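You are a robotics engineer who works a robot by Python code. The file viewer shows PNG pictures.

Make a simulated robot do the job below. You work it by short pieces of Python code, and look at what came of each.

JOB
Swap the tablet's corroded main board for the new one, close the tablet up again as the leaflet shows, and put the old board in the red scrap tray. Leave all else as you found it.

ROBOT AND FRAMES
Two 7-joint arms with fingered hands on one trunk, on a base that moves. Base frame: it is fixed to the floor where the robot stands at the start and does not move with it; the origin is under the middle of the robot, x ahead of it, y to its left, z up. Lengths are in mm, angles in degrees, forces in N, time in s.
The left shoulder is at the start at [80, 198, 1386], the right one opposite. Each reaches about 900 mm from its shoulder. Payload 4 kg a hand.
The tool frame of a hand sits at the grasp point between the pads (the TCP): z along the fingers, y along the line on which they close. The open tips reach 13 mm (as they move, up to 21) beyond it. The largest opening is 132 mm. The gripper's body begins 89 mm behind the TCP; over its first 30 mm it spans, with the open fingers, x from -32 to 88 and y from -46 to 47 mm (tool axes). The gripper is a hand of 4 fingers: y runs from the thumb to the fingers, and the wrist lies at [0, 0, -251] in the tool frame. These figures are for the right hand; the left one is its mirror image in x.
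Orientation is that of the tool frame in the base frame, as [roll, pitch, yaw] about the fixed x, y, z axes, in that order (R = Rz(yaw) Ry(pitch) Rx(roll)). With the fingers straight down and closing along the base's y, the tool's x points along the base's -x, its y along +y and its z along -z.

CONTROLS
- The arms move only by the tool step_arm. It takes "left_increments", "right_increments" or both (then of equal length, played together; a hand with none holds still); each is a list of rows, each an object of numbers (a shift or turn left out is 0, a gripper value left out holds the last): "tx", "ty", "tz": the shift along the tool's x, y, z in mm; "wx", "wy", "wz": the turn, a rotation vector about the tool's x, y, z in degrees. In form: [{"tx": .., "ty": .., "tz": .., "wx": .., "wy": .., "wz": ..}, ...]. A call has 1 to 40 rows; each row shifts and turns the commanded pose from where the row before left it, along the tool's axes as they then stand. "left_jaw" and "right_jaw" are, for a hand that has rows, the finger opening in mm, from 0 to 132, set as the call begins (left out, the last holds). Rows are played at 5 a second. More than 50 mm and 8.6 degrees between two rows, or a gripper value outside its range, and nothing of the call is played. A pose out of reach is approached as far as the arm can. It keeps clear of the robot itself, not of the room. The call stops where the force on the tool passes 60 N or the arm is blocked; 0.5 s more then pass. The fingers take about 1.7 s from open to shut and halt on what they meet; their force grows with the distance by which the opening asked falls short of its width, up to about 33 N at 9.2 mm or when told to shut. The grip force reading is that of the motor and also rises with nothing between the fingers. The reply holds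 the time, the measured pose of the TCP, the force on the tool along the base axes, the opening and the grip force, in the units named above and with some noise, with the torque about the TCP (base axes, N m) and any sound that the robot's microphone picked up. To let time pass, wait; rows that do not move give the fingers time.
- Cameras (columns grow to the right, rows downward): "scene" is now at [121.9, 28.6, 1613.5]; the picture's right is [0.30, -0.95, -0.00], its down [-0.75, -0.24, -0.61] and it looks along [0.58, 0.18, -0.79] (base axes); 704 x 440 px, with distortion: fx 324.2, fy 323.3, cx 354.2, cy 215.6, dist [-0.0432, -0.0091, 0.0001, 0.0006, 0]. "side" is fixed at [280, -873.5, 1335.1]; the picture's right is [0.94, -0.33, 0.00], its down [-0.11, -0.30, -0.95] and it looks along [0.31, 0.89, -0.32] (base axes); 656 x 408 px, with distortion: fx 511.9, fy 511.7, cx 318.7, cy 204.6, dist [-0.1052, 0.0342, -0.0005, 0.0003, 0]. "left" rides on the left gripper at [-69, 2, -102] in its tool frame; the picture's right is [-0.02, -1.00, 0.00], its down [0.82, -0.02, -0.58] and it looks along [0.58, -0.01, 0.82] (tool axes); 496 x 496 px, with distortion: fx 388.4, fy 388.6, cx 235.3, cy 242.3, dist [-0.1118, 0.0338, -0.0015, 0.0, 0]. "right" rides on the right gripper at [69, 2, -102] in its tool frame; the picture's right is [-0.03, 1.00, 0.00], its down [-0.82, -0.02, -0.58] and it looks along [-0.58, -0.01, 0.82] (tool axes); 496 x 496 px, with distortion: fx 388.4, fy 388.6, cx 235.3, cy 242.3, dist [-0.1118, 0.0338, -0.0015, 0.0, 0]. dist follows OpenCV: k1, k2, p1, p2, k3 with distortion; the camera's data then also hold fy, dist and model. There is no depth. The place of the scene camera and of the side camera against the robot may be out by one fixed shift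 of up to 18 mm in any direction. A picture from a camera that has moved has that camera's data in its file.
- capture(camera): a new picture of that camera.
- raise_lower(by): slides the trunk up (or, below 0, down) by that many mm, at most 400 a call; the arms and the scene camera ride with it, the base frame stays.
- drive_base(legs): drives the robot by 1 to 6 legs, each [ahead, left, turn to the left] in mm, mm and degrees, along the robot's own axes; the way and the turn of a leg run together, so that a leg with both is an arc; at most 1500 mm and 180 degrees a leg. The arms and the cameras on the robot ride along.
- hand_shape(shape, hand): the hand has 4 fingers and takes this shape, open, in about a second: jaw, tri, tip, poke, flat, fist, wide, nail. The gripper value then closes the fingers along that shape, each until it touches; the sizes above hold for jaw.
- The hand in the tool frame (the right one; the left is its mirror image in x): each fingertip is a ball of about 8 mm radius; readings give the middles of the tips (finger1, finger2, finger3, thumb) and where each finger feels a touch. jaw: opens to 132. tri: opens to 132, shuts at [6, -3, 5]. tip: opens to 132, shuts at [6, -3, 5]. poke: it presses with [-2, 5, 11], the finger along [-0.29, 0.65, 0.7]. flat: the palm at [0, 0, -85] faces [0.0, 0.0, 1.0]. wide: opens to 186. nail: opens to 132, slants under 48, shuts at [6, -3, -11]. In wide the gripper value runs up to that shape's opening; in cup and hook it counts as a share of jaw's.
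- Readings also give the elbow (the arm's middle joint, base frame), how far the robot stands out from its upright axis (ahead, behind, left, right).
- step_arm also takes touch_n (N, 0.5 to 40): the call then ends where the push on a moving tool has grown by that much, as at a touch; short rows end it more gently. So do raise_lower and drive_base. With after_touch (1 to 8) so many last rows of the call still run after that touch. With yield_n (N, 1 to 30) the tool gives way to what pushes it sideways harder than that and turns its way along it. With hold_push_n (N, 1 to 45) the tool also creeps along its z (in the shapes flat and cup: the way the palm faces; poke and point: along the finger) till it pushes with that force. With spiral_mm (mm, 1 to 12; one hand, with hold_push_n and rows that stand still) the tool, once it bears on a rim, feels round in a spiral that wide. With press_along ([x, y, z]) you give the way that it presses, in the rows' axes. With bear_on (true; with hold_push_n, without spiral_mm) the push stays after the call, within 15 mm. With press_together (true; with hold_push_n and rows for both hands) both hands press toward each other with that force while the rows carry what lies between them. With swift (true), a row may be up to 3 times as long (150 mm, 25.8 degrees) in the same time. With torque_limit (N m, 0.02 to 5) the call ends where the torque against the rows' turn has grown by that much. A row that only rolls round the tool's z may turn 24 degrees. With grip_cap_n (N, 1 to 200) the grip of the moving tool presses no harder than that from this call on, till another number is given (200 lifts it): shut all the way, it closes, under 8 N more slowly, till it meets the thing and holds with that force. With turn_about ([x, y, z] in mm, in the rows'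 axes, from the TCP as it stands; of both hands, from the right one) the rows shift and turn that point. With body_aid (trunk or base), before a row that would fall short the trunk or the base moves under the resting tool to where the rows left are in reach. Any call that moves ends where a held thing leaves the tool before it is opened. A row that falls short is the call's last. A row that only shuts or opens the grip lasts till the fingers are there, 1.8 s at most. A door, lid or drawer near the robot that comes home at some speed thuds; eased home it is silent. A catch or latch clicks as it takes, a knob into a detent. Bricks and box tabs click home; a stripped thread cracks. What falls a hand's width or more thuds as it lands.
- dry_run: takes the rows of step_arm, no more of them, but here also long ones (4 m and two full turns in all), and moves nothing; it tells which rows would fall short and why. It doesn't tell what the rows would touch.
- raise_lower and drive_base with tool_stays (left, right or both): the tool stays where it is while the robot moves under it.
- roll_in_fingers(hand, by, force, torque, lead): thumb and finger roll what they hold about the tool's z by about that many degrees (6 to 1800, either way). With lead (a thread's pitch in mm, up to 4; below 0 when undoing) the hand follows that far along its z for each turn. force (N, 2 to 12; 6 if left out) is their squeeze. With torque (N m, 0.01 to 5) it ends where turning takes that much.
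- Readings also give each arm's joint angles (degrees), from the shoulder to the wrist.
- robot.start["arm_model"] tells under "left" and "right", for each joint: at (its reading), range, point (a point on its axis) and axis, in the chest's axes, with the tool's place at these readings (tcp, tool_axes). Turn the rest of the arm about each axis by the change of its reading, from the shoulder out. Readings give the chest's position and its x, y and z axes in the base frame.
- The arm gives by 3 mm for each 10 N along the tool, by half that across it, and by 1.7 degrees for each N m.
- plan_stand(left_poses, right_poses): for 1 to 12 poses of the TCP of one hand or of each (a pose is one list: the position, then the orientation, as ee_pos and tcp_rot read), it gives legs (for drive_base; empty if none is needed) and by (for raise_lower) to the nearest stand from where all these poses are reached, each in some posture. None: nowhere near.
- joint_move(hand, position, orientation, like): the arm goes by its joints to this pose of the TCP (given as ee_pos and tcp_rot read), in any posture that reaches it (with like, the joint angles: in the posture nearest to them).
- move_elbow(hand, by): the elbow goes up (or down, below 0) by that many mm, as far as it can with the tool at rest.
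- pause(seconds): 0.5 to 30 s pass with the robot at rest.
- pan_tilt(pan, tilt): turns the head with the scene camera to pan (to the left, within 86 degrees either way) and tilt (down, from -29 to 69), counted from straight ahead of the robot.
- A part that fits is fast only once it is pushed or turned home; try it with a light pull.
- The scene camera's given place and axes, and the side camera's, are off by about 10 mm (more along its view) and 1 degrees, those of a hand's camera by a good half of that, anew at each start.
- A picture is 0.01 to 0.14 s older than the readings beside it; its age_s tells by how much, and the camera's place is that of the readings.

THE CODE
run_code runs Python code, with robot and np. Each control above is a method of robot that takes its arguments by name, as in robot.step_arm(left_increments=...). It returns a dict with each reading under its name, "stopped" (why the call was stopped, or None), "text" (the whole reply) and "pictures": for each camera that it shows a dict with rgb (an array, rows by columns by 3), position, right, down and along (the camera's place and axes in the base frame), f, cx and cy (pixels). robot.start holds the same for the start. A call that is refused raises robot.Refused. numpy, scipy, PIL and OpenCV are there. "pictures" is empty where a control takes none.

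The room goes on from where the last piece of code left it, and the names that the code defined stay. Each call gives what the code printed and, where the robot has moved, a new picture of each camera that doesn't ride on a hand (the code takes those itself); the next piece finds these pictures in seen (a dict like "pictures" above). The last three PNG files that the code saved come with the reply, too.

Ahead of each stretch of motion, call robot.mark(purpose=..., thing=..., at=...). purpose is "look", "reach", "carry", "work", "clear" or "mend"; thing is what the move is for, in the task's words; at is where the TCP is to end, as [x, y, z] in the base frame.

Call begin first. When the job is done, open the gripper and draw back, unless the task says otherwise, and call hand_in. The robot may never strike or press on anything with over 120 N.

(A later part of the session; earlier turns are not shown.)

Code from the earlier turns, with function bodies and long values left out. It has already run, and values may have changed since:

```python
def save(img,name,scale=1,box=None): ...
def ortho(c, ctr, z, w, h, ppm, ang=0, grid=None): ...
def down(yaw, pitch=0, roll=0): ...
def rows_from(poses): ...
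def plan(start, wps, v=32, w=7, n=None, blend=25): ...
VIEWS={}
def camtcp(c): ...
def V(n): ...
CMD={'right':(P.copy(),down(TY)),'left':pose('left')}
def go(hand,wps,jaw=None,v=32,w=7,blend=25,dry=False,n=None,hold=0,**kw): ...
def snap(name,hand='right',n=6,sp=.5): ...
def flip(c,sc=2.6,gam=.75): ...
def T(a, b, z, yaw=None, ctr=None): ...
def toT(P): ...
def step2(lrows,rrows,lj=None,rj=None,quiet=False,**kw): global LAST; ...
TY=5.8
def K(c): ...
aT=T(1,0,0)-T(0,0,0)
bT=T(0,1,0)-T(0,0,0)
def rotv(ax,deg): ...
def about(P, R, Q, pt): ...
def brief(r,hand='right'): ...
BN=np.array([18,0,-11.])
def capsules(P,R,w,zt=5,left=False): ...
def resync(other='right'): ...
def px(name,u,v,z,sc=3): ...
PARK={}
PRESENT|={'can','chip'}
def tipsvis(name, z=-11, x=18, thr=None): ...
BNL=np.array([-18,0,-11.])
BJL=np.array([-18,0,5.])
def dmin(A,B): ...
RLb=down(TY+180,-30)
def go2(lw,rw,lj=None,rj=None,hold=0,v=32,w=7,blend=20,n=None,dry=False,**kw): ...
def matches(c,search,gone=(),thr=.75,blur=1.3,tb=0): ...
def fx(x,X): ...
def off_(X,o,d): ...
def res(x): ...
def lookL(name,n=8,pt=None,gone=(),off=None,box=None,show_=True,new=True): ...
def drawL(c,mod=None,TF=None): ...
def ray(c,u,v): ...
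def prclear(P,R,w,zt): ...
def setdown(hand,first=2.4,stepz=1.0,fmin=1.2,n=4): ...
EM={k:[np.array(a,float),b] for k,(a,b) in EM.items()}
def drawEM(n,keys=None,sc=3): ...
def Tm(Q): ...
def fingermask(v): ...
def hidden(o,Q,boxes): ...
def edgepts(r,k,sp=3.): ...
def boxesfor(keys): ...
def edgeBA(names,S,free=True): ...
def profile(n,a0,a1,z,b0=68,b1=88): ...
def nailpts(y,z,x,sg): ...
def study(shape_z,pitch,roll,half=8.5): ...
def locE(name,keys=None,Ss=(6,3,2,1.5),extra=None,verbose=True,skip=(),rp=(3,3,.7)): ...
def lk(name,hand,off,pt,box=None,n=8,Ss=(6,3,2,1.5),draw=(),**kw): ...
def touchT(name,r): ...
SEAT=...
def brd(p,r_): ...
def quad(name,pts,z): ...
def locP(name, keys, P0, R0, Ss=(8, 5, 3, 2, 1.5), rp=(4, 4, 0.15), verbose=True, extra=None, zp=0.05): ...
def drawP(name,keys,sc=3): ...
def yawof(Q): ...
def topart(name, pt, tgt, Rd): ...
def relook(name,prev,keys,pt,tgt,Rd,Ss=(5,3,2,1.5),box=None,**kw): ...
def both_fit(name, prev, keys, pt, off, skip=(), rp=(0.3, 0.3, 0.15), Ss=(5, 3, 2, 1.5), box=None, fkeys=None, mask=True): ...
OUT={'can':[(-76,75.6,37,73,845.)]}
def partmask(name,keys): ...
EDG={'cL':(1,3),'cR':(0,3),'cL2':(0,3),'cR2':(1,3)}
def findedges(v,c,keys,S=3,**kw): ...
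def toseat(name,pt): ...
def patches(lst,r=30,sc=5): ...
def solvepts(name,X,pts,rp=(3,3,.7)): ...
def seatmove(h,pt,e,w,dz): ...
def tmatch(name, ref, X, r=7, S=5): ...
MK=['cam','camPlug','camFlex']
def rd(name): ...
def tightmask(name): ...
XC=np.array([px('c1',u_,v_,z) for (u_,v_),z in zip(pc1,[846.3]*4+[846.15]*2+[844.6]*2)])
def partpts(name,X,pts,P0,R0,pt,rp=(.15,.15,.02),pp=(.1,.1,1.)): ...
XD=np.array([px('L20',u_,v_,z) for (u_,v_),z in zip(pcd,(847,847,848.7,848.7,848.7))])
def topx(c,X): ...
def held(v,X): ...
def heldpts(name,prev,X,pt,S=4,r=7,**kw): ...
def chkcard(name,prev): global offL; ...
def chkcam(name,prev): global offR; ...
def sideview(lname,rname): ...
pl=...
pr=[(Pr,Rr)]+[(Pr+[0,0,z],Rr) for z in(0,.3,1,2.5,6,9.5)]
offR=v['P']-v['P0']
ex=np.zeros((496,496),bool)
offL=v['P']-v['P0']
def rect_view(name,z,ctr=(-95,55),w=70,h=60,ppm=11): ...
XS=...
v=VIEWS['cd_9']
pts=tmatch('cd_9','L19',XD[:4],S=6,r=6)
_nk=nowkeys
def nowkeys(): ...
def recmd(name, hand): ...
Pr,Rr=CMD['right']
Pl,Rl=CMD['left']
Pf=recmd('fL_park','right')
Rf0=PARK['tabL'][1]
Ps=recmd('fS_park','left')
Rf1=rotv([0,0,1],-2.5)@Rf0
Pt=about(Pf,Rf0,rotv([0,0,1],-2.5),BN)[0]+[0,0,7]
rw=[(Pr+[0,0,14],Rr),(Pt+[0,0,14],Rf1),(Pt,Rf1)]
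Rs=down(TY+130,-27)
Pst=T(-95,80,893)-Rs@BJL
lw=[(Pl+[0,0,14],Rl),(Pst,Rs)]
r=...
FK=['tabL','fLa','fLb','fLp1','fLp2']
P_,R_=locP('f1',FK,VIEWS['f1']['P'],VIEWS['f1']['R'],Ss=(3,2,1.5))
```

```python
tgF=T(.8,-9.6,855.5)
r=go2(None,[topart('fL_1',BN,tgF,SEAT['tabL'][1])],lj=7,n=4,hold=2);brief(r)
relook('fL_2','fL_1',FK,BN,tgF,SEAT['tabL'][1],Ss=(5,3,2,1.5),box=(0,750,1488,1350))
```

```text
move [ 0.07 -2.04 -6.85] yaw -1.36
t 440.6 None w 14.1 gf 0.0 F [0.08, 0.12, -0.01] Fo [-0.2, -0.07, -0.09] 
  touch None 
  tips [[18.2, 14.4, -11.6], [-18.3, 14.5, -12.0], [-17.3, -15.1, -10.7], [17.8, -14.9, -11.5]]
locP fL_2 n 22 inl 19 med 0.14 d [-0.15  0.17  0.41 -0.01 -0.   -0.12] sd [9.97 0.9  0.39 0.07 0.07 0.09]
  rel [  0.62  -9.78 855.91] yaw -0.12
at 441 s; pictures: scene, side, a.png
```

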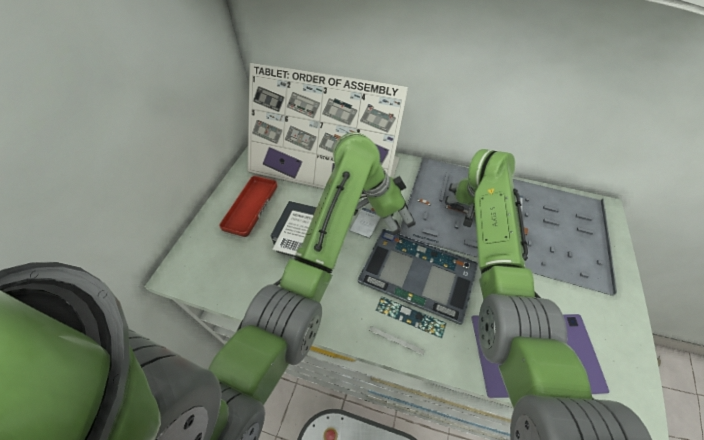

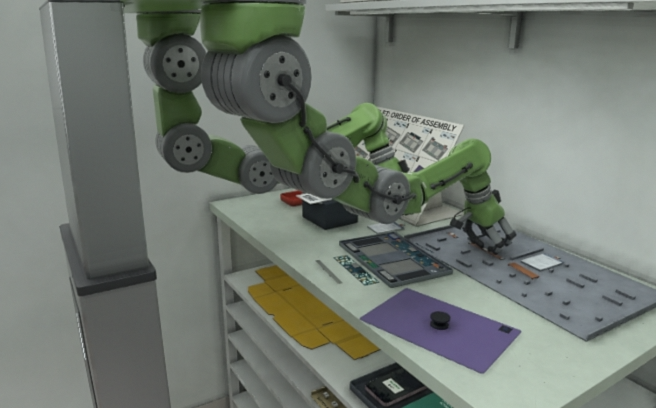

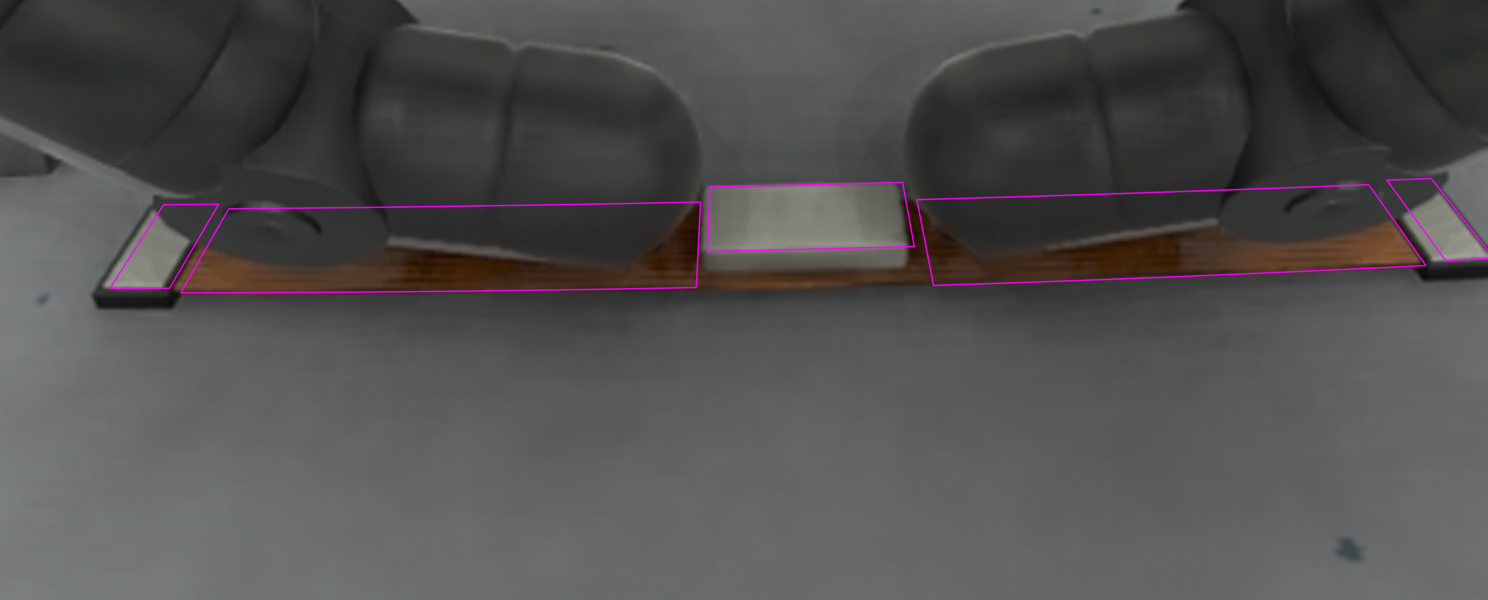

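```python
P,R=CMD['right']
r=go('right',[(P+[0,0,-.7],R)],jaw=0,n=1,hold=5,quiet=True,grip_cap_n=12);brief(r)
Pr,Rr=CMD['right'];Pl,Rl=CMD['left']
snap('tmp','right',3);print('right rd-cmd',rd('tmp')-Pr,' at f3',rd('f3')-VIEWS['f3']['P'],' f1',rd('f1')-VIEWS['f1']['P'],rd('f1')-VIEWS['f1']['P0'])
offR=np.array([.2,-2.7,-.3])
Rseat=down(TY+90,25);Pt=T(.8,-9.6,855.9+7)-Rseat@BN-offR
Rmid=down(TY+25,25)
rw=[(Pr+[0,0,20],Rr),(T(75,120,880)-Rmid@BN,Rmid),(Pt+[0,0,14],Rseat),(Pt,Rseat)]
lw=[(Ps+[0,0,24],RLb),(Ps+[0,0,7],RLb)]
pr=plan(CMD['right'],rw,blend=40);N=len(pr)-1
pl=plan(CMD['left'],lw,n=10);pl=[pl[0]]*(N-10)+pl
print(N,[round(dmin(capsules(a[0],a[1],7,-11,True),capsules(b[0],b[1],10,-11))) for a,b in zip(pl,pr)])
lr=rows_from(pl)+[{'tz':0.}]*2;rr=rows_from(pr)+[{'tz':0.}]*2
t=robot.dry_run(left_increments=lr,right_increments=rr)['text'];print(t[:300])
```

```text
t 442.8 None w 3.8 gf 11.4 F [-0.19, -0.04, 0.34] Fo [0.12, -0.02, 0.16] 
  touch [[22.3, 7.7, -3.2], None, None, [20.9, -8.5, -3.1]] 
  tips [[17.9, 12.8, -9.9], [-17.5, 6.4, -12.2], [-17.7, -4.7, -12.6], [18.8, -13.4, -9.8]]
right rd-cmd [-0.06 -1.18 -0.8 ]  at f3 [-0.35  1.02 -0.41]  f1 [-1.   -0.29 -0.37] [-1.51 -0.63 -0.14]
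16 [103, 104, 108, 91, 80, 73, 58, 45, 38, 44, 48, 45, 52, 57, 49, 47, 47]
every row is in reach
left fingertips at the last pose, as now bent (base frame): [[1020.0, 159.0, 864.0], [1051.0, 161.0, 882.0], [1049.0, 183.0, 882.0], [1017.0, 182.0, 863.0]]
right fingertips at the last pose, as now bent (base frame): [[788.0, 100.0, 862.0], [792.0, 132.0, 879.0], [804.0, 133.0
at 443 s; pictures: scene, side
```

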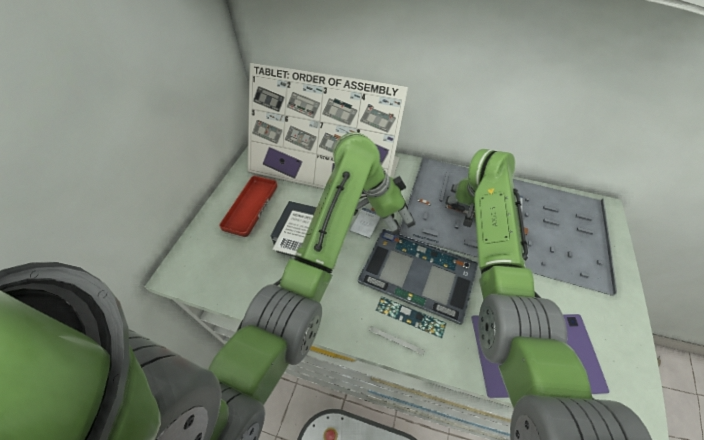

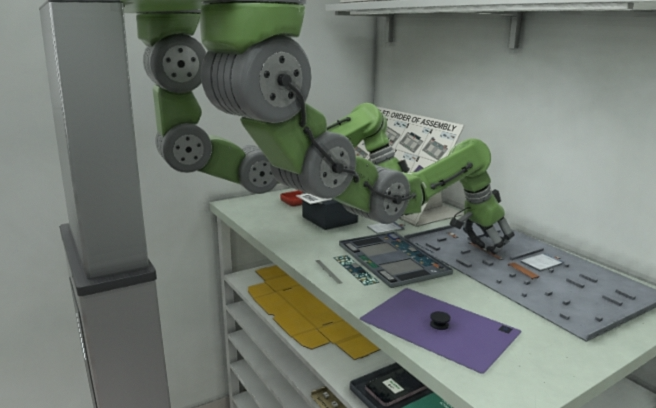

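```python
robot.mark(purpose='carry',thing='long flex cable (right hand); left hand reaches for the short flex cable',at=list(map(float,Pt+offR-[0,0,7])))
r=step2(lr,rr,None,None,quiet=True);brief(r);brief(r,'left')
snap('fL_3','right',8);v=VIEWS['fL_3'];v['P']=v['P0']+offR;tightmask('fL_3')
locP('fL_3',FK,*SEAT['tabL'],Ss=(10,6,4,3,2,1.5),rp=(.5,.5,.1),zp=.5)
locE('fL_3',extra=partmask('fL_3',['tabL']),Ss=(8,5,3,2,1.5));offR=v['P']-v['P0'];eR,wR=toseat('fL_3',BN)
def draw2(name,keys,fk=None):
    im=drawEM(name,fk or nowkeys());im2=drawP(name,keys);m=(im2[:,:,0]>200)&(im2[:,:,1]<110)&(im2[:,:,2]>200);im[m]=(0,255,255);return im
save(draw2('fL_3',FK),'a.png')
snap('fS_1','left',10)
save(np.hstack([flip(dict(VIEWS[n_],hand='right'),3,.7)[780:1250,480:1100] for n_ in('L8','fS_1')]),'b.png',1.2)
for n_ in('L7','L8','L9'):print(n_,np.round(toT(VIEWS[n_]['P']+VIEWS[n_]['R']@BNL),2),VIEWS[n_]['w'])
```

```text
t 447.6 None w 3.0 gf 12.3 F [0.02, 0.05, 0.16] Fo [-0.04, 0.0, -0.06] 
  touch [[18.6, 8.1, -2.3], None, None, [20.6, -8.0, -3.0]] 
  tips [[17.9, 12.8, -9.9], [-17.5, 6.4, -12.2], [-17.7, -4.7, -12.6], [18.6, -13.0, -10.3]]
t 447.6 None w 7.5 gf 0.1 F [-0.04, 0.0, -0.06] Fo [0.02, 0.05, 0.16] 
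  touch None 
  tips [[-17.1, 11.0, -10.9], [18.1, 10.8, -11.0], [18.3, -11.5, -10.8], [-18.6, -12.1, -11.0]]
locP fL_3 n 7 inl 6 med 0.21 d [-1.33  1.16 -0.42 -0.45 -0.   -3.01] sd [0.77 0.7  0.54 0.54 0.58 1.1 ]
locE fL_3 n 73 inl 61 med 0.38 vis-cmd [-0.58 -1.63  0.25] rot [-0.03 -0.06 -0.2 ] sd [0.05 0.04 0.04 0.03]
  to seat: a 0.13 b -1.63 z -7.94 about a -0.00 b -0.56 yaw -2.94
L7 [-87.34  46.01 862.94] 6.3
L8 [-87.5   43.67 855.04] 6.8
L9 [-87.4   46.89 853.17] 1.8
at 448 s; pictures: scene, side, a.png, b.png
```

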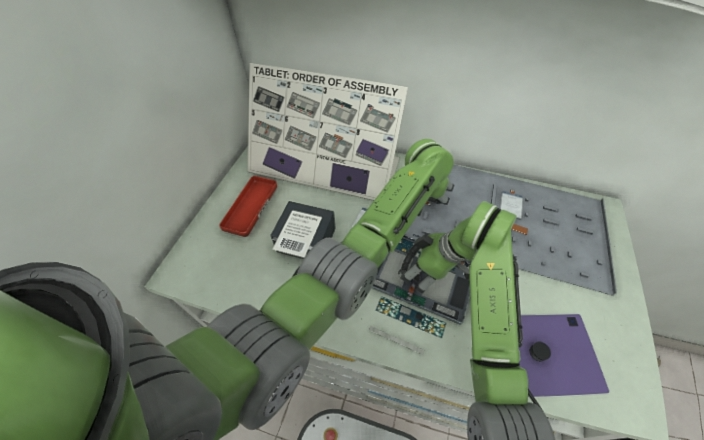

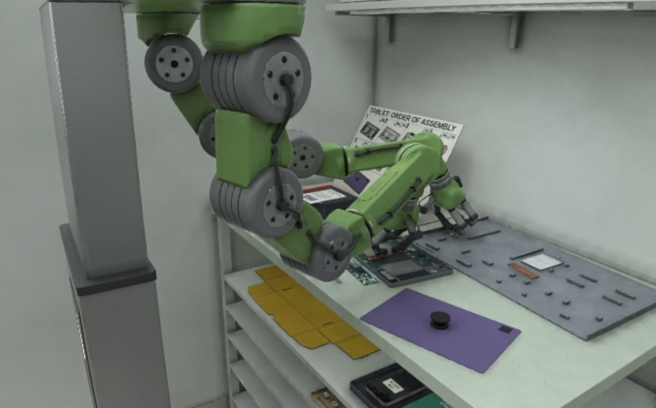

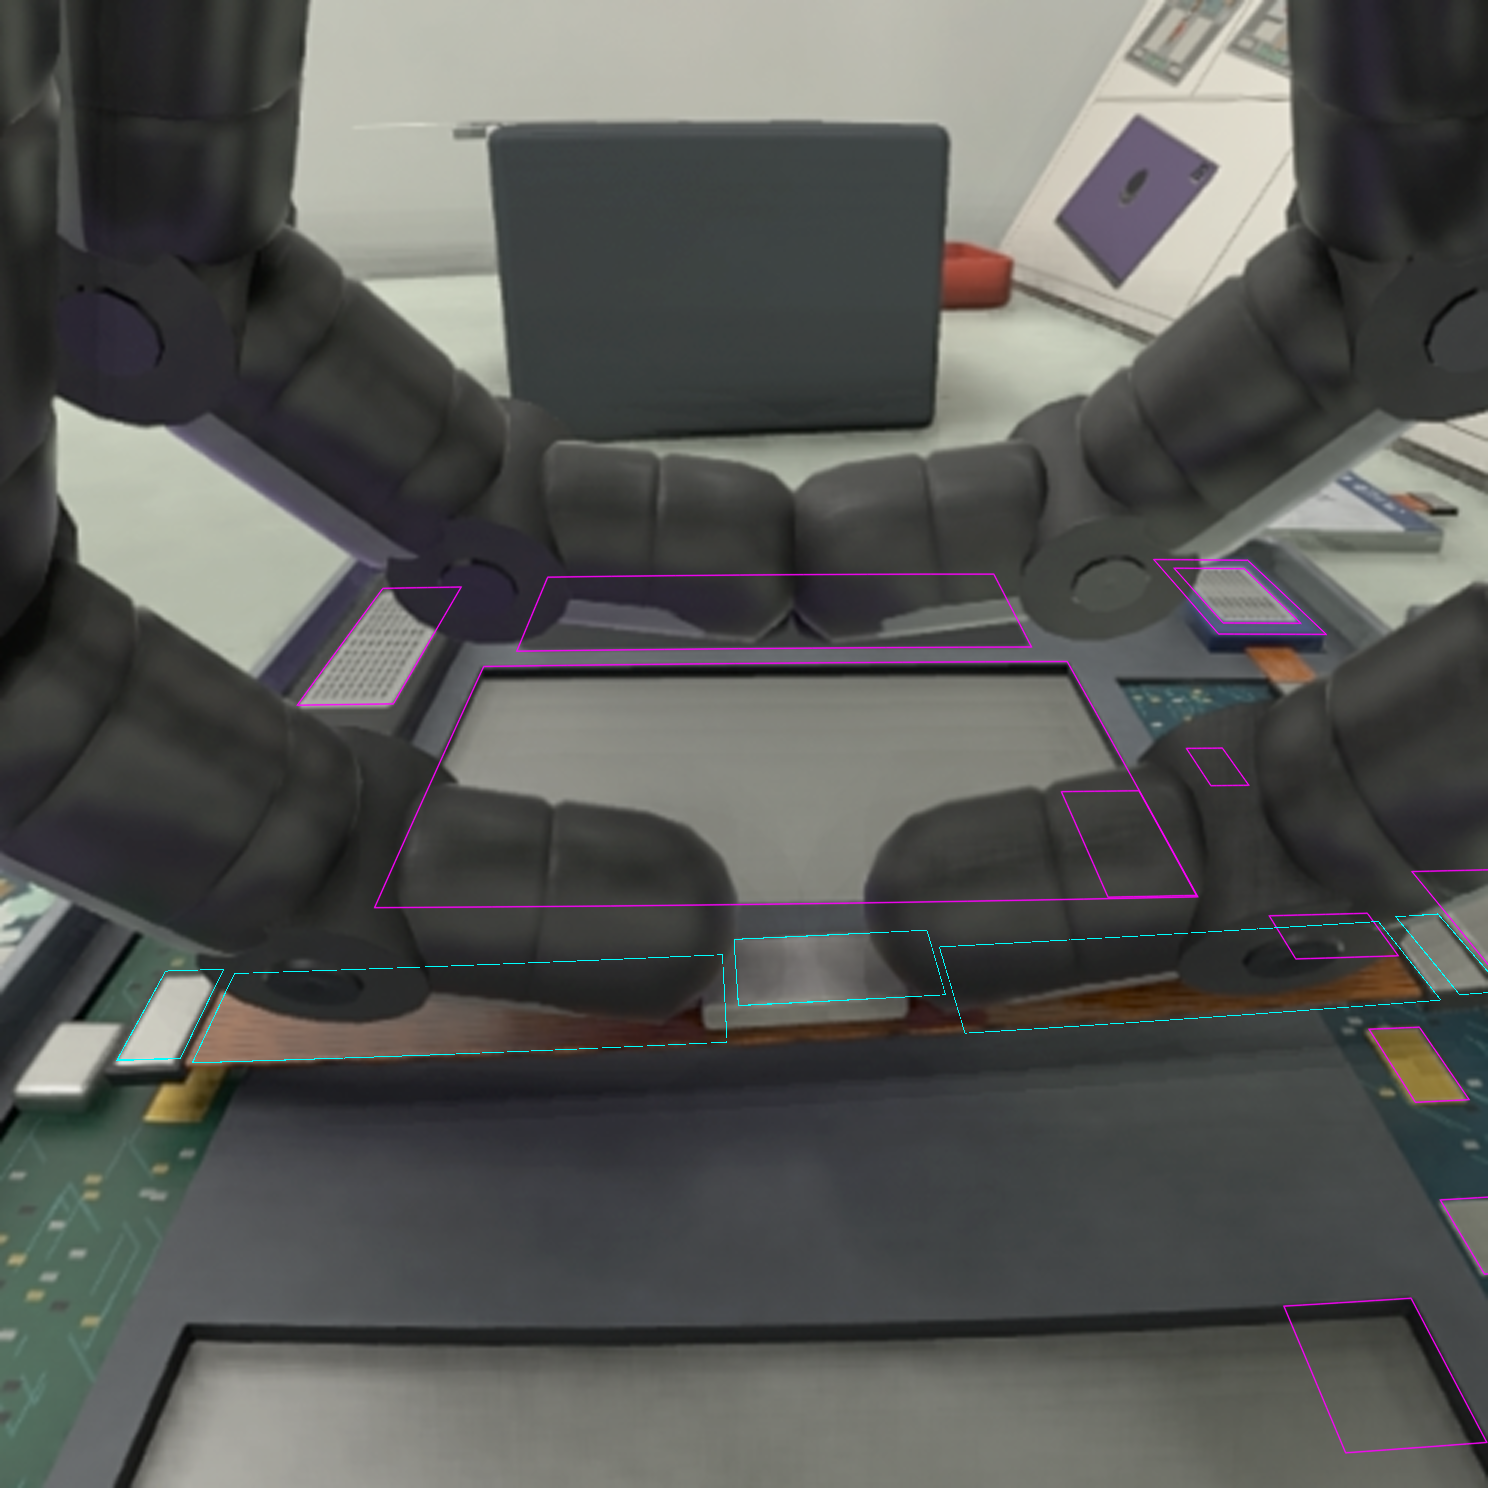

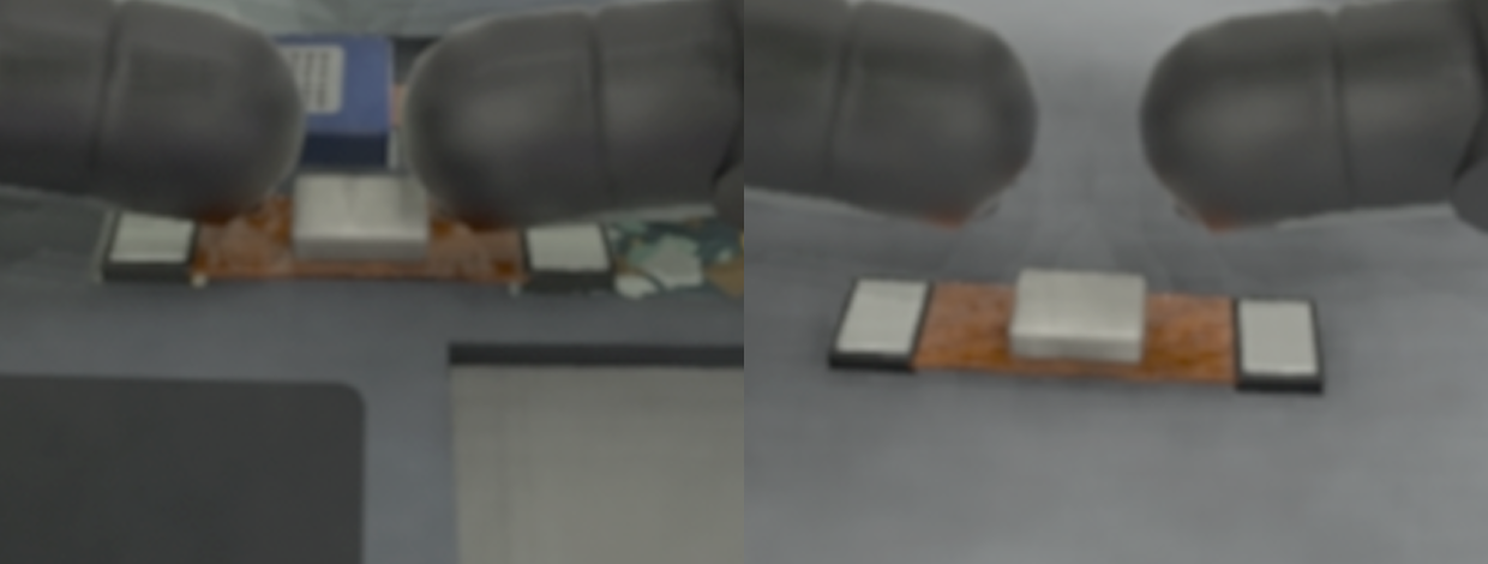

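```python
pf1=[(116,1122),(191,1123),(712,1093),(909,1090),(1419,1100)]
XF=np.array([px('f1',u_,v_,z) for (u_,v_),z in zip(pf1,(845.1,845.1,846.7,846.7,845.1))]);print(np.round([toT(x) for x in XF],1))
pf3=[(108,1080),(186,1081),(705,1029),(905,1017),(1431,1008)]
save(patches([('f1',pf1),('fL_3',pf3)],r=26,sc=5),'a.png')
partpts('fL_3',XF,pf3,*SEAT['tabL'],BN,rp=(.3,.15,.02),pp=(.1,.1,.7));eR,wR=toseat('fL_3',BN)
v=VIEWS['L8'];keep8=(v['P'].copy(),v['R'].copy())
ob=locE('L8',keys=['foamL','bedL','card','cardlab','tabS'],Ss=(3,2,1.5));print(np.round(toT(v['P']+v['R']@BNL),2),np.round(toT(rd('L8')+v['R']@BNL),2),np.round(toT(rd('L7')+v['R']@BNL),2))
save(drawEM('L8',['foamL','bedL','card','cardlab','tabS','sock']),'b.png',1.3,(300,650,1400,1400))
```

```text
[[  4.4 -66.6 845.1]
 [  4.4 -60.1 845.1]
 [  2.9 -17.4 846.7]
 [  3.   -1.4 846.7]
 [  4.8  41.8 845.1]]
res [-0.54 -0.61  0.71  0.48 -0.02  0.39 -0.12 -0.02 -0.02 -0.14] rel [  1.07  -8.9  856.71] rot a,b,z [-2.92 -0.09 -0.53]
  to seat: a 1.40 b 1.52 z -6.72 about a -2.89 b -0.19 yaw -0.45
locE L8 n 13 inl 11 med 0.11 vis-cmd [ 0.34 -0.86  2.93] rot [ 0.01 -0.   -0.  ] sd [5.98 0.5  0.15 0.15]
[-88.07  43.68 854.95] [-88.12  44.33 854.52] [-87.49  44.82 863.15]
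at 448 s; pictures: a.png, b.png
```

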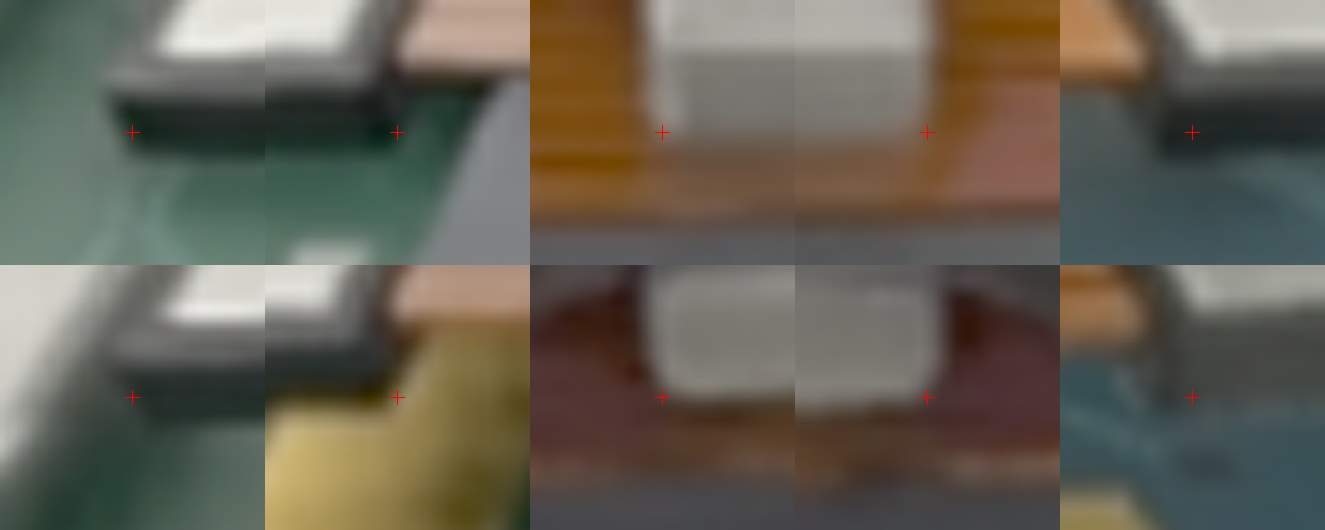

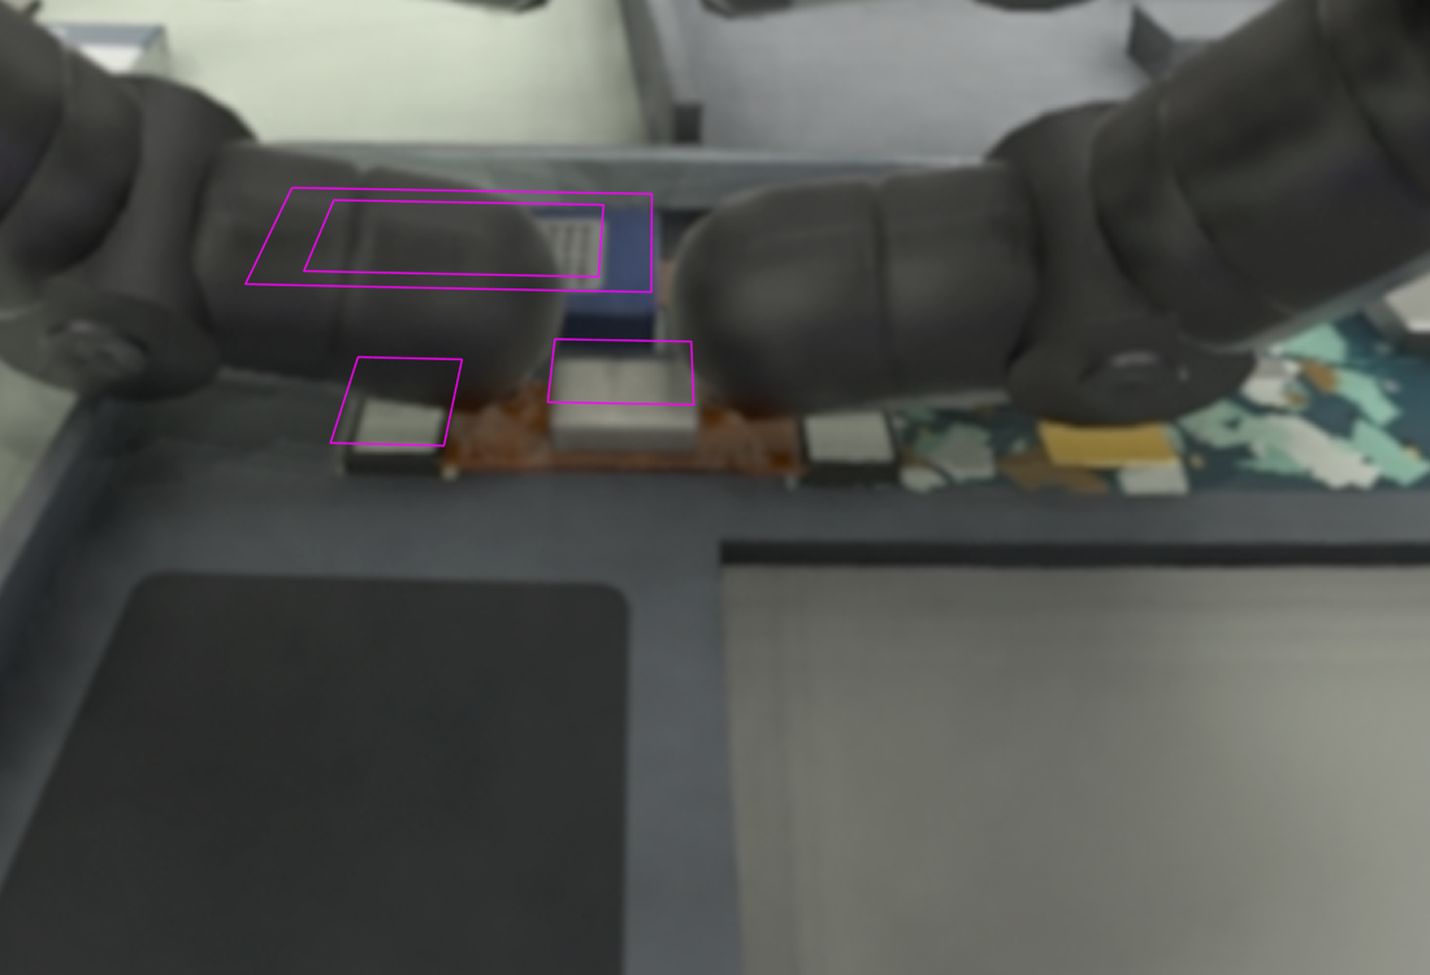

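```python
v=VIEWS['L8'];v['R']=camtcp(v)[1];v['P']=T(-87.2,43.6,856.3)-v['R']@BNL
locE('L8',keys=['foamL','bedL','tabS','gL'],Ss=(3,2,1.5));print(np.round(toT(v['P']+v['R']@BNL),2))
def c8(x,y):return (480+x/1.2,780+y/1.2)
ps8=[c8(104,281),c8(193,281),c8(295,261),c8(427,261),c8(525,290),c8(614,291)]
XS2=np.array([px('L8',u_,v_,z) for (u_,v_),z in zip(ps8,(845.9,845.9,846.7,846.7,845.6,845.6))]);print(np.round([toT(x) for x in XS2],1))
EM['sp1']=[quad('L8',[c8(122,215),c8(196,215),c8(187,262),c8(110,262)],847.),'light'];EM['sp2']=[quad('L8',[c8(526,225),c8(600,225),c8(608,268),c8(530,267)],847.),'light']
print(EM['sp1'][0],EM['sp2'][0])
for k in('sp1','sp2'):EM[k][0][3]=EM[k][0][2]+9.0
EM['sfl']=[np.array([-99,-75,quad('L8',[c8(200,273),c8(520,280),c8(200,273),c8(520,280)],846.6)[2],48.5,846.6]),'any'];EDG['sfl']=(2,)
SK=['tabS','sp1','sp2','sfl'];SEAT['tabS']=(v['P'].copy(),v['R'].copy());OUT['tabS']=[(-107.5,-67,37.5,49.5,847.2),(-92.5,-82,39.5,47.7,849.1)]
v=VIEWS['fS_1'];Rm=camtcp(v)[1];R0=rotv([0,0,1],yawof(SEAT['tabS'][1]@Rm.T)+2)@Rm
P_,R_=locP('fS_1',SK,T(-86,44.5,866.5)-R0@BNL,R0,Ss=(12,8,5,3,2,1.5));print(np.round(toT(P_+R_@BNL),2),yawof(R_@SEAT['tabS'][1].T), rd('fS_1')-rd('fS_park0'))
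save(np.hstack([drawEM('L8',SK+['foamL','bedL','card'])[780:1250,480:1100],drawP('fS_1',SK)[780:1250,480:1100]]),'b.png',1.2)
```

```text
locE L8 n 40 inl 39 med 0.12 vis-cmd [ 2.76 -0.86  3.16] rot [-0.   -0.08 -0.15] sd [0.14 0.11 0.13 0.1 ]
[-87.94  46.1  855.15]
[[-105.6   37.9  845.9]
 [ -99.1   38.2  845.9]
 [ -91.7   39.8  846.7]
 [ -81.9   40.1  846.7]
 [ -74.8   38.2  845.6]
 [ -68.2   38.2  845.6]]
[-105.31  -99.62   38.87   44.9   847.  ] [-74.33 -68.6   39.1   44.5  847.  ]
locP fS_1 n 40 inl 34 med 0.29 d [ 2.38  0.78 -2.73 -0.01 -0.03  0.56] sd [0.16 0.08 0.13 0.07 0.07 0.19]
[-86.38  46.94 863.77] 2.5593336977941323 [ 0.44 -0.61  8.55]
at 448 s; pictures: b.png
```

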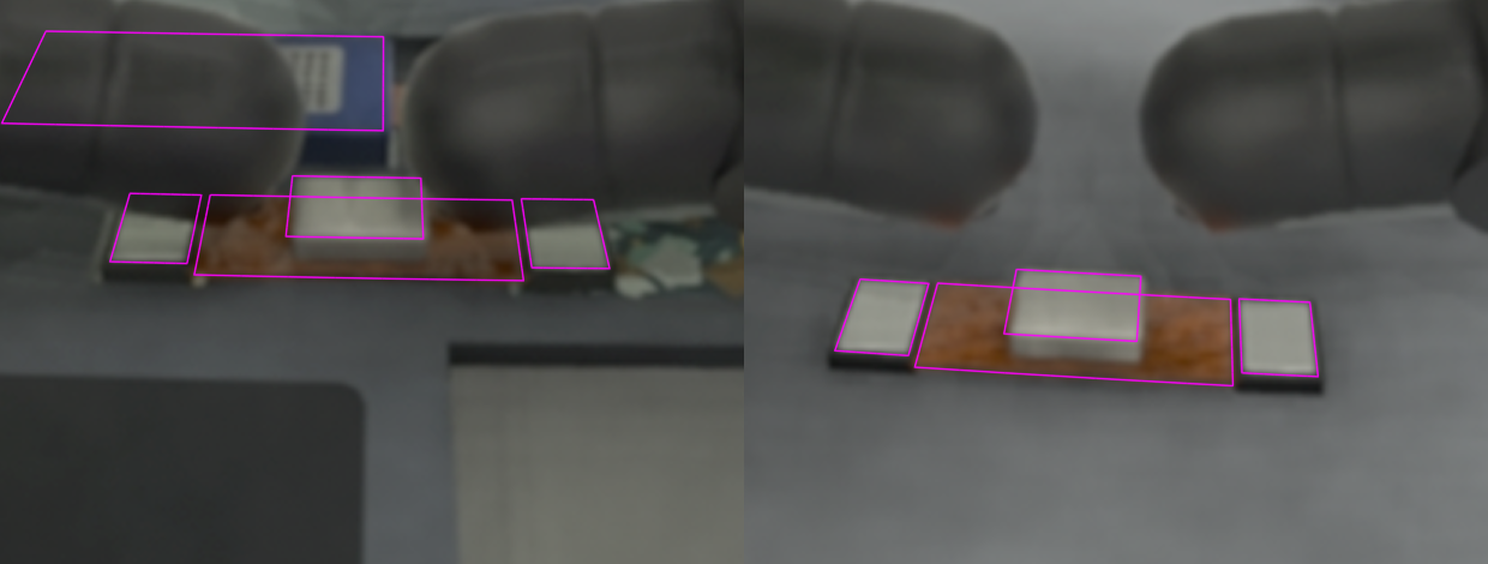

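```python
tgS=T(-87.3,46.0,855.1)
eR,wR=toseat('fL_3',BN)
r=go2([topart('fS_1',BNL,tgS,SEAT['tabS'][1])],[seatmove('right',BN,eR,wR*[.8,.8,1],3.0)],n=4,hold=2);brief(r,'left');brief(r)
def chkflex(name,prev):
    global offR
    snap(name,'right',8);v=VIEWS[name];v['P']=v['P0']+offR
    heldpts(name,prev,XF,BN,r=5,S=6,rp=(.3,.15,.02),pp=(.1,.1,.7))
    locE(name,extra=partmask(name,['tabL']),Ss=(6,4,3,2,1.5));offR=v['P']-v['P0'];save(draw2(name,FK,nowkeys()+['fLp1','fLp2']),'a.png',1,(0,800,1488,1250));return toseat(name,BN)
eR,wR=chkflex('fL_4','fL_3')
snap('fS_2','left',10);save(np.hstack([flip(dict(VIEWS[n_],hand='right'),3,.7)[780:1250,480:1100] for n_ in('L8','fS_2')]),'b.png',1.2)
```

```text
to seat: a 1.40 b 1.52 z -6.72 about a -2.89 b -0.19 yaw -0.45
  move [-0.97  0.88 -8.67] yaw -2.56
t 449.5 None w 7.0 gf 0.1 F [0.18, -0.77, 1.32] Fo [0.0, 0.27, -0.01] 
  touch [None, None, None, [-21.9, -38.9, -12.6]] 
  tips [[-17.1, 11.0, -10.9], [18.1, 10.8, -11.0], [18.3, -11.5, -10.8], [-18.5, -10.9, -10.5]]
t 449.5 None w 2.8 gf 12.2 F [0.0, 0.27, -0.01] Fo [0.18, -0.77, 1.32] 
  touch [[18.3, 8.3, -1.3], None, None, [21.3, -7.1, -2.6]] 
  tips [[17.9, 12.8, -9.9], [-17.5, 6.4, -12.2], [-17.7, -4.7, -12.6], [18.6, -13.0, -10.3]]
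   match 0.77 [-6.    1.25]   match 0.79 [ 0.   -1.25]   match 0.99 [-1.   0.5]   match 0.97 [0.25 1.  ]   match 0.60 [1.25 1.75]
res [ 2.55 -1.27 -3.01  1.33  0.61  0.15  0.04 -0.09 -0.19 -0.08] rel [  1.88  -8.83 857.2 ] rot a,b,z [-0.56 -0.01  0.23]
locE fL_4 n 51 inl 46 med 0.17 vis-cmd [-0.79 -1.41  0.51] rot [ 0.   -0.01 -0.19] sd [0.04 0.04 0.03 0.03]
  to seat: a 1.05 b 0.26 z -2.82 about a -1.25 b 0.09 yaw 0.19
at 449 s; pictures: scene, side, a.png, b.png
```

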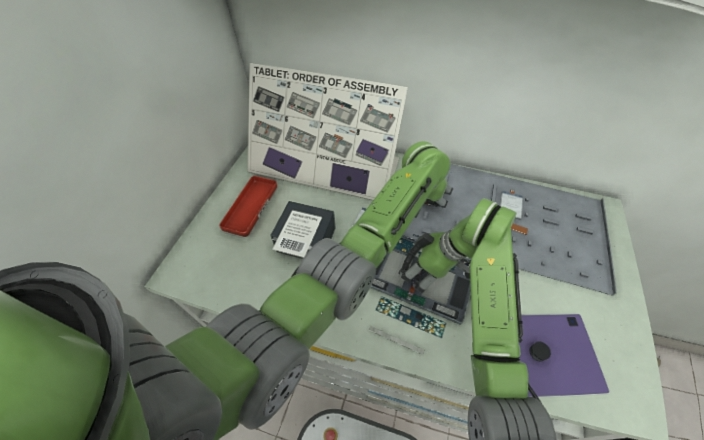

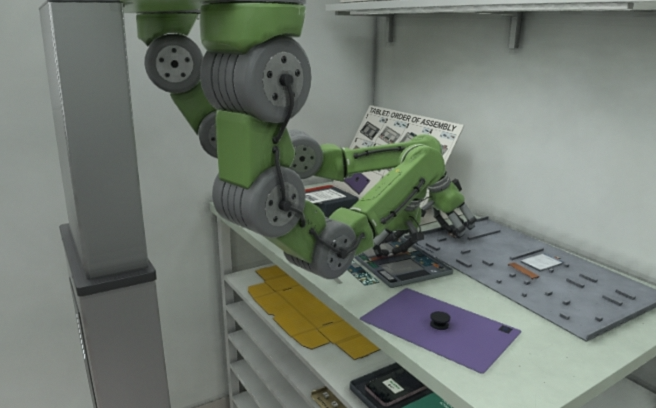

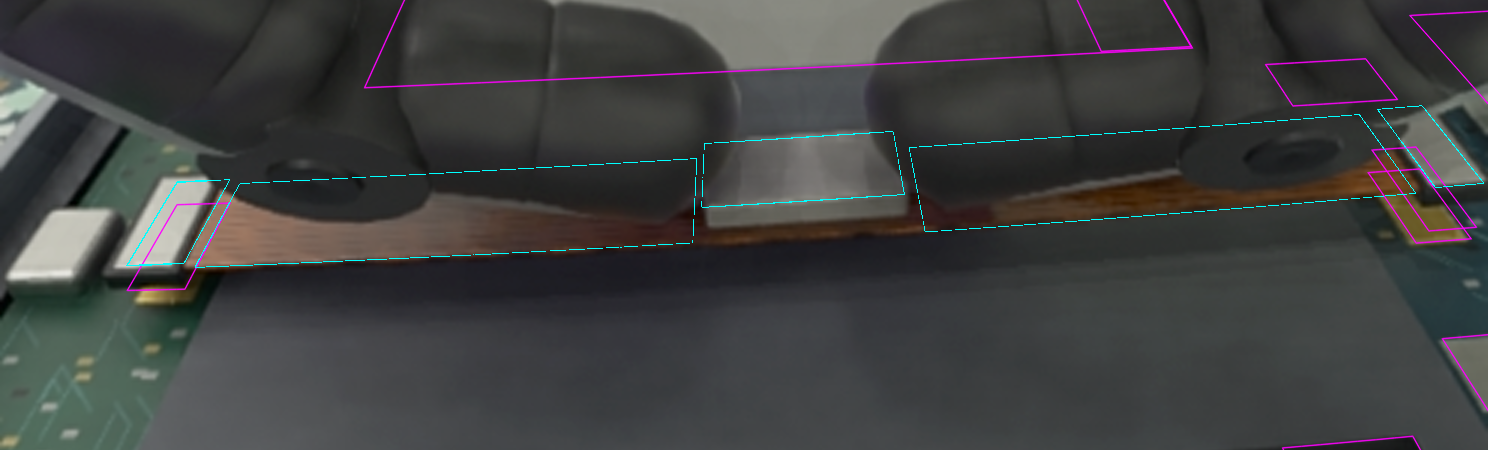

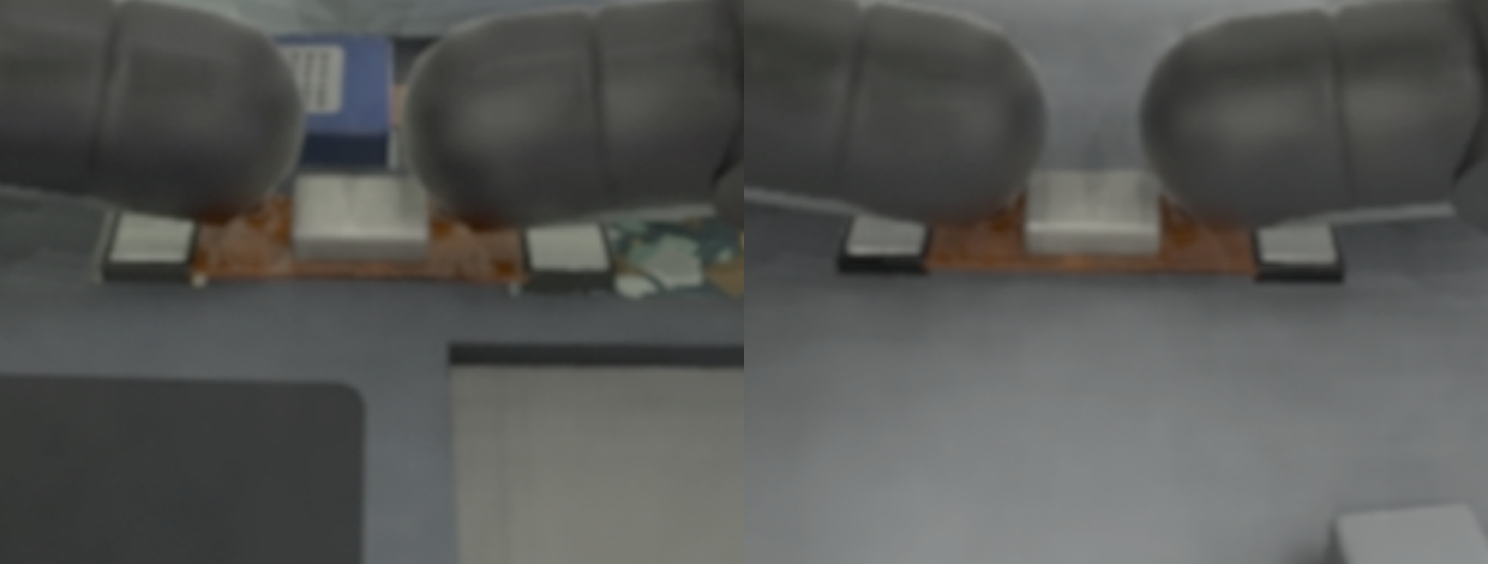

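```python
pf4=[(107,1083),(186,1083),(707,1027),(905,1014),(1425,1003)]
save(patches([('f1',pf1),('fL_4',pf4)],r=26,sc=5),'a.png')
partpts('fL_4',XF,pf4,*SEAT['tabL'],BN,rp=(.3,.15,.02),pp=(.1,.1,.4));eR,wR=toseat('fL_4',BN)
```

```text
res [-0.6  -0.46  0.72  0.47  0.12  0.18 -0.3  -0.17  0.06  0.01] rel [  1.52  -9.03 856.89] rot a,b,z [-2.67  0.11 -1.3 ]
  to seat: a 0.69 b 0.05 z -3.13 about a -0.44 b 0.28 yaw -0.81
at 449 s; pictures: a.png
```

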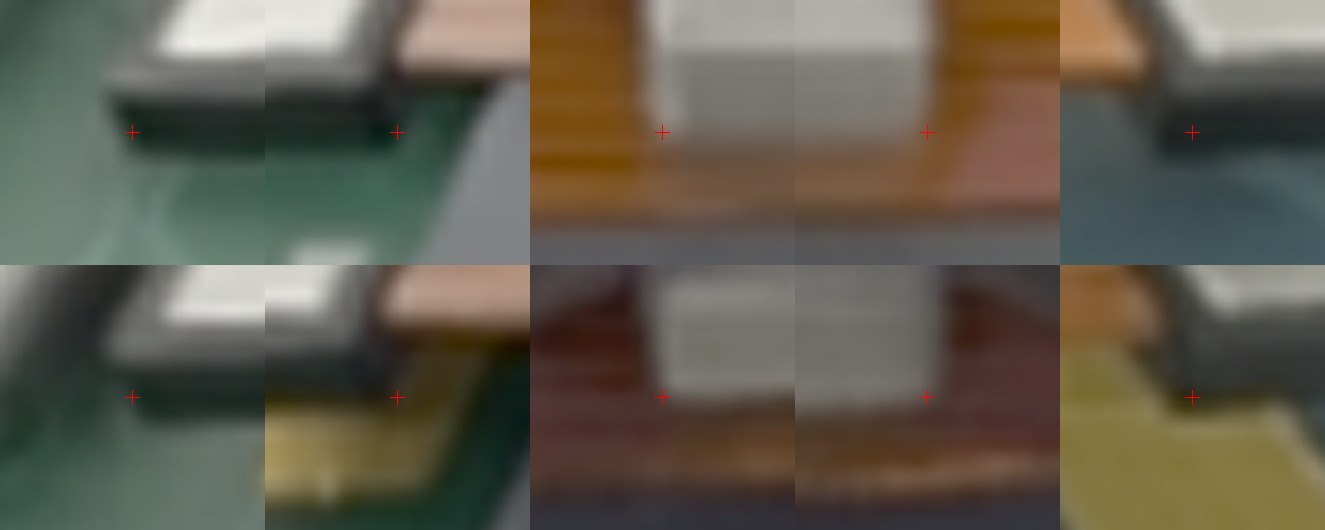

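```python
robot.mark(purpose='work',thing='long flex cable (plug it in)',at=list(map(float,SEAT['tabL'][0])))
P1,R1=seatmove('right',BN,eR-0.15*bT,wR,2.4)
pr=[CMD['right'],(P1,R1),(P1+[0,0,-1.0],R1),(P1+[0,0,-2.2],R1),(P1+[0,0,-3.4],R1)]
Pl,Rl=CMD['left'];pl=[(Pl,Rl)]+[(Pl+0.3*aT+[0,0,-.4],Rl)]*4
r=step2(rows_from(pl)+[{'tz':0.}]*3,rows_from(pr)+[{'tz':0.}]*3,0,None,quiet=True,grip_cap_n=12);brief(r,'left');brief(r)
snap('fL_5','right',8);v=VIEWS['fL_5'];v['P']=v['P0']+offR
locE('fL_5',extra=partmask('fL_4',['tabL']) if False else None,Ss=(6,4,3,2,1.5),skip=('gC',));offR=v['P']-v['P0'];save(drawEM('fL_5',nowkeys()+FK),'a.png',1,(0,800,1488,1250))
snap('fS_3','left',10);save(np.hstack([flip(dict(VIEWS[n_],hand='right'),3,.7)[780:1250,480:1100] for n_ in('L9','fS_3')]),'b.png',1.2)
```

```text
t 451.4 None w 0.4 gf 12.4 F [-0.55, 1.03, 2.61] Fo [-0.03, -0.1, 1.35] 
  touch [[-20.7, 5.8, -2.7], None, None, [-20.9, -4.1, -3.2]] 
  tips [[-18.2, 11.1, -10.8], [17.6, 5.6, -12.0], [18.1, -6.3, -11.6], [-19.2, -8.4, -9.6]]
  >> heard: snap
t 451.4 None w 3.0 gf 12.1 F [-0.03, -0.1, 1.35] Fo [-0.55, 1.03, 2.61] 
  touch [[16.3, 7.7, -2.1], None, None, [21.6, -8.3, -2.6]] 
  tips [[17.9, 12.8, -9.9], [-17.5, 6.4, -12.2], [-17.7, -4.7, -12.6], [18.6, -13.0, -10.3]]
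  >> heard: snap
locE fL_5 n 36 inl 34 med 0.12 vis-cmd [-0.89 -1.18  0.93] rot [ 0.11 -0.03 -0.16] sd [0.04 0.05 0.04 0.03]
at 451 s; pictures: scene, side, a.png, b.png
```

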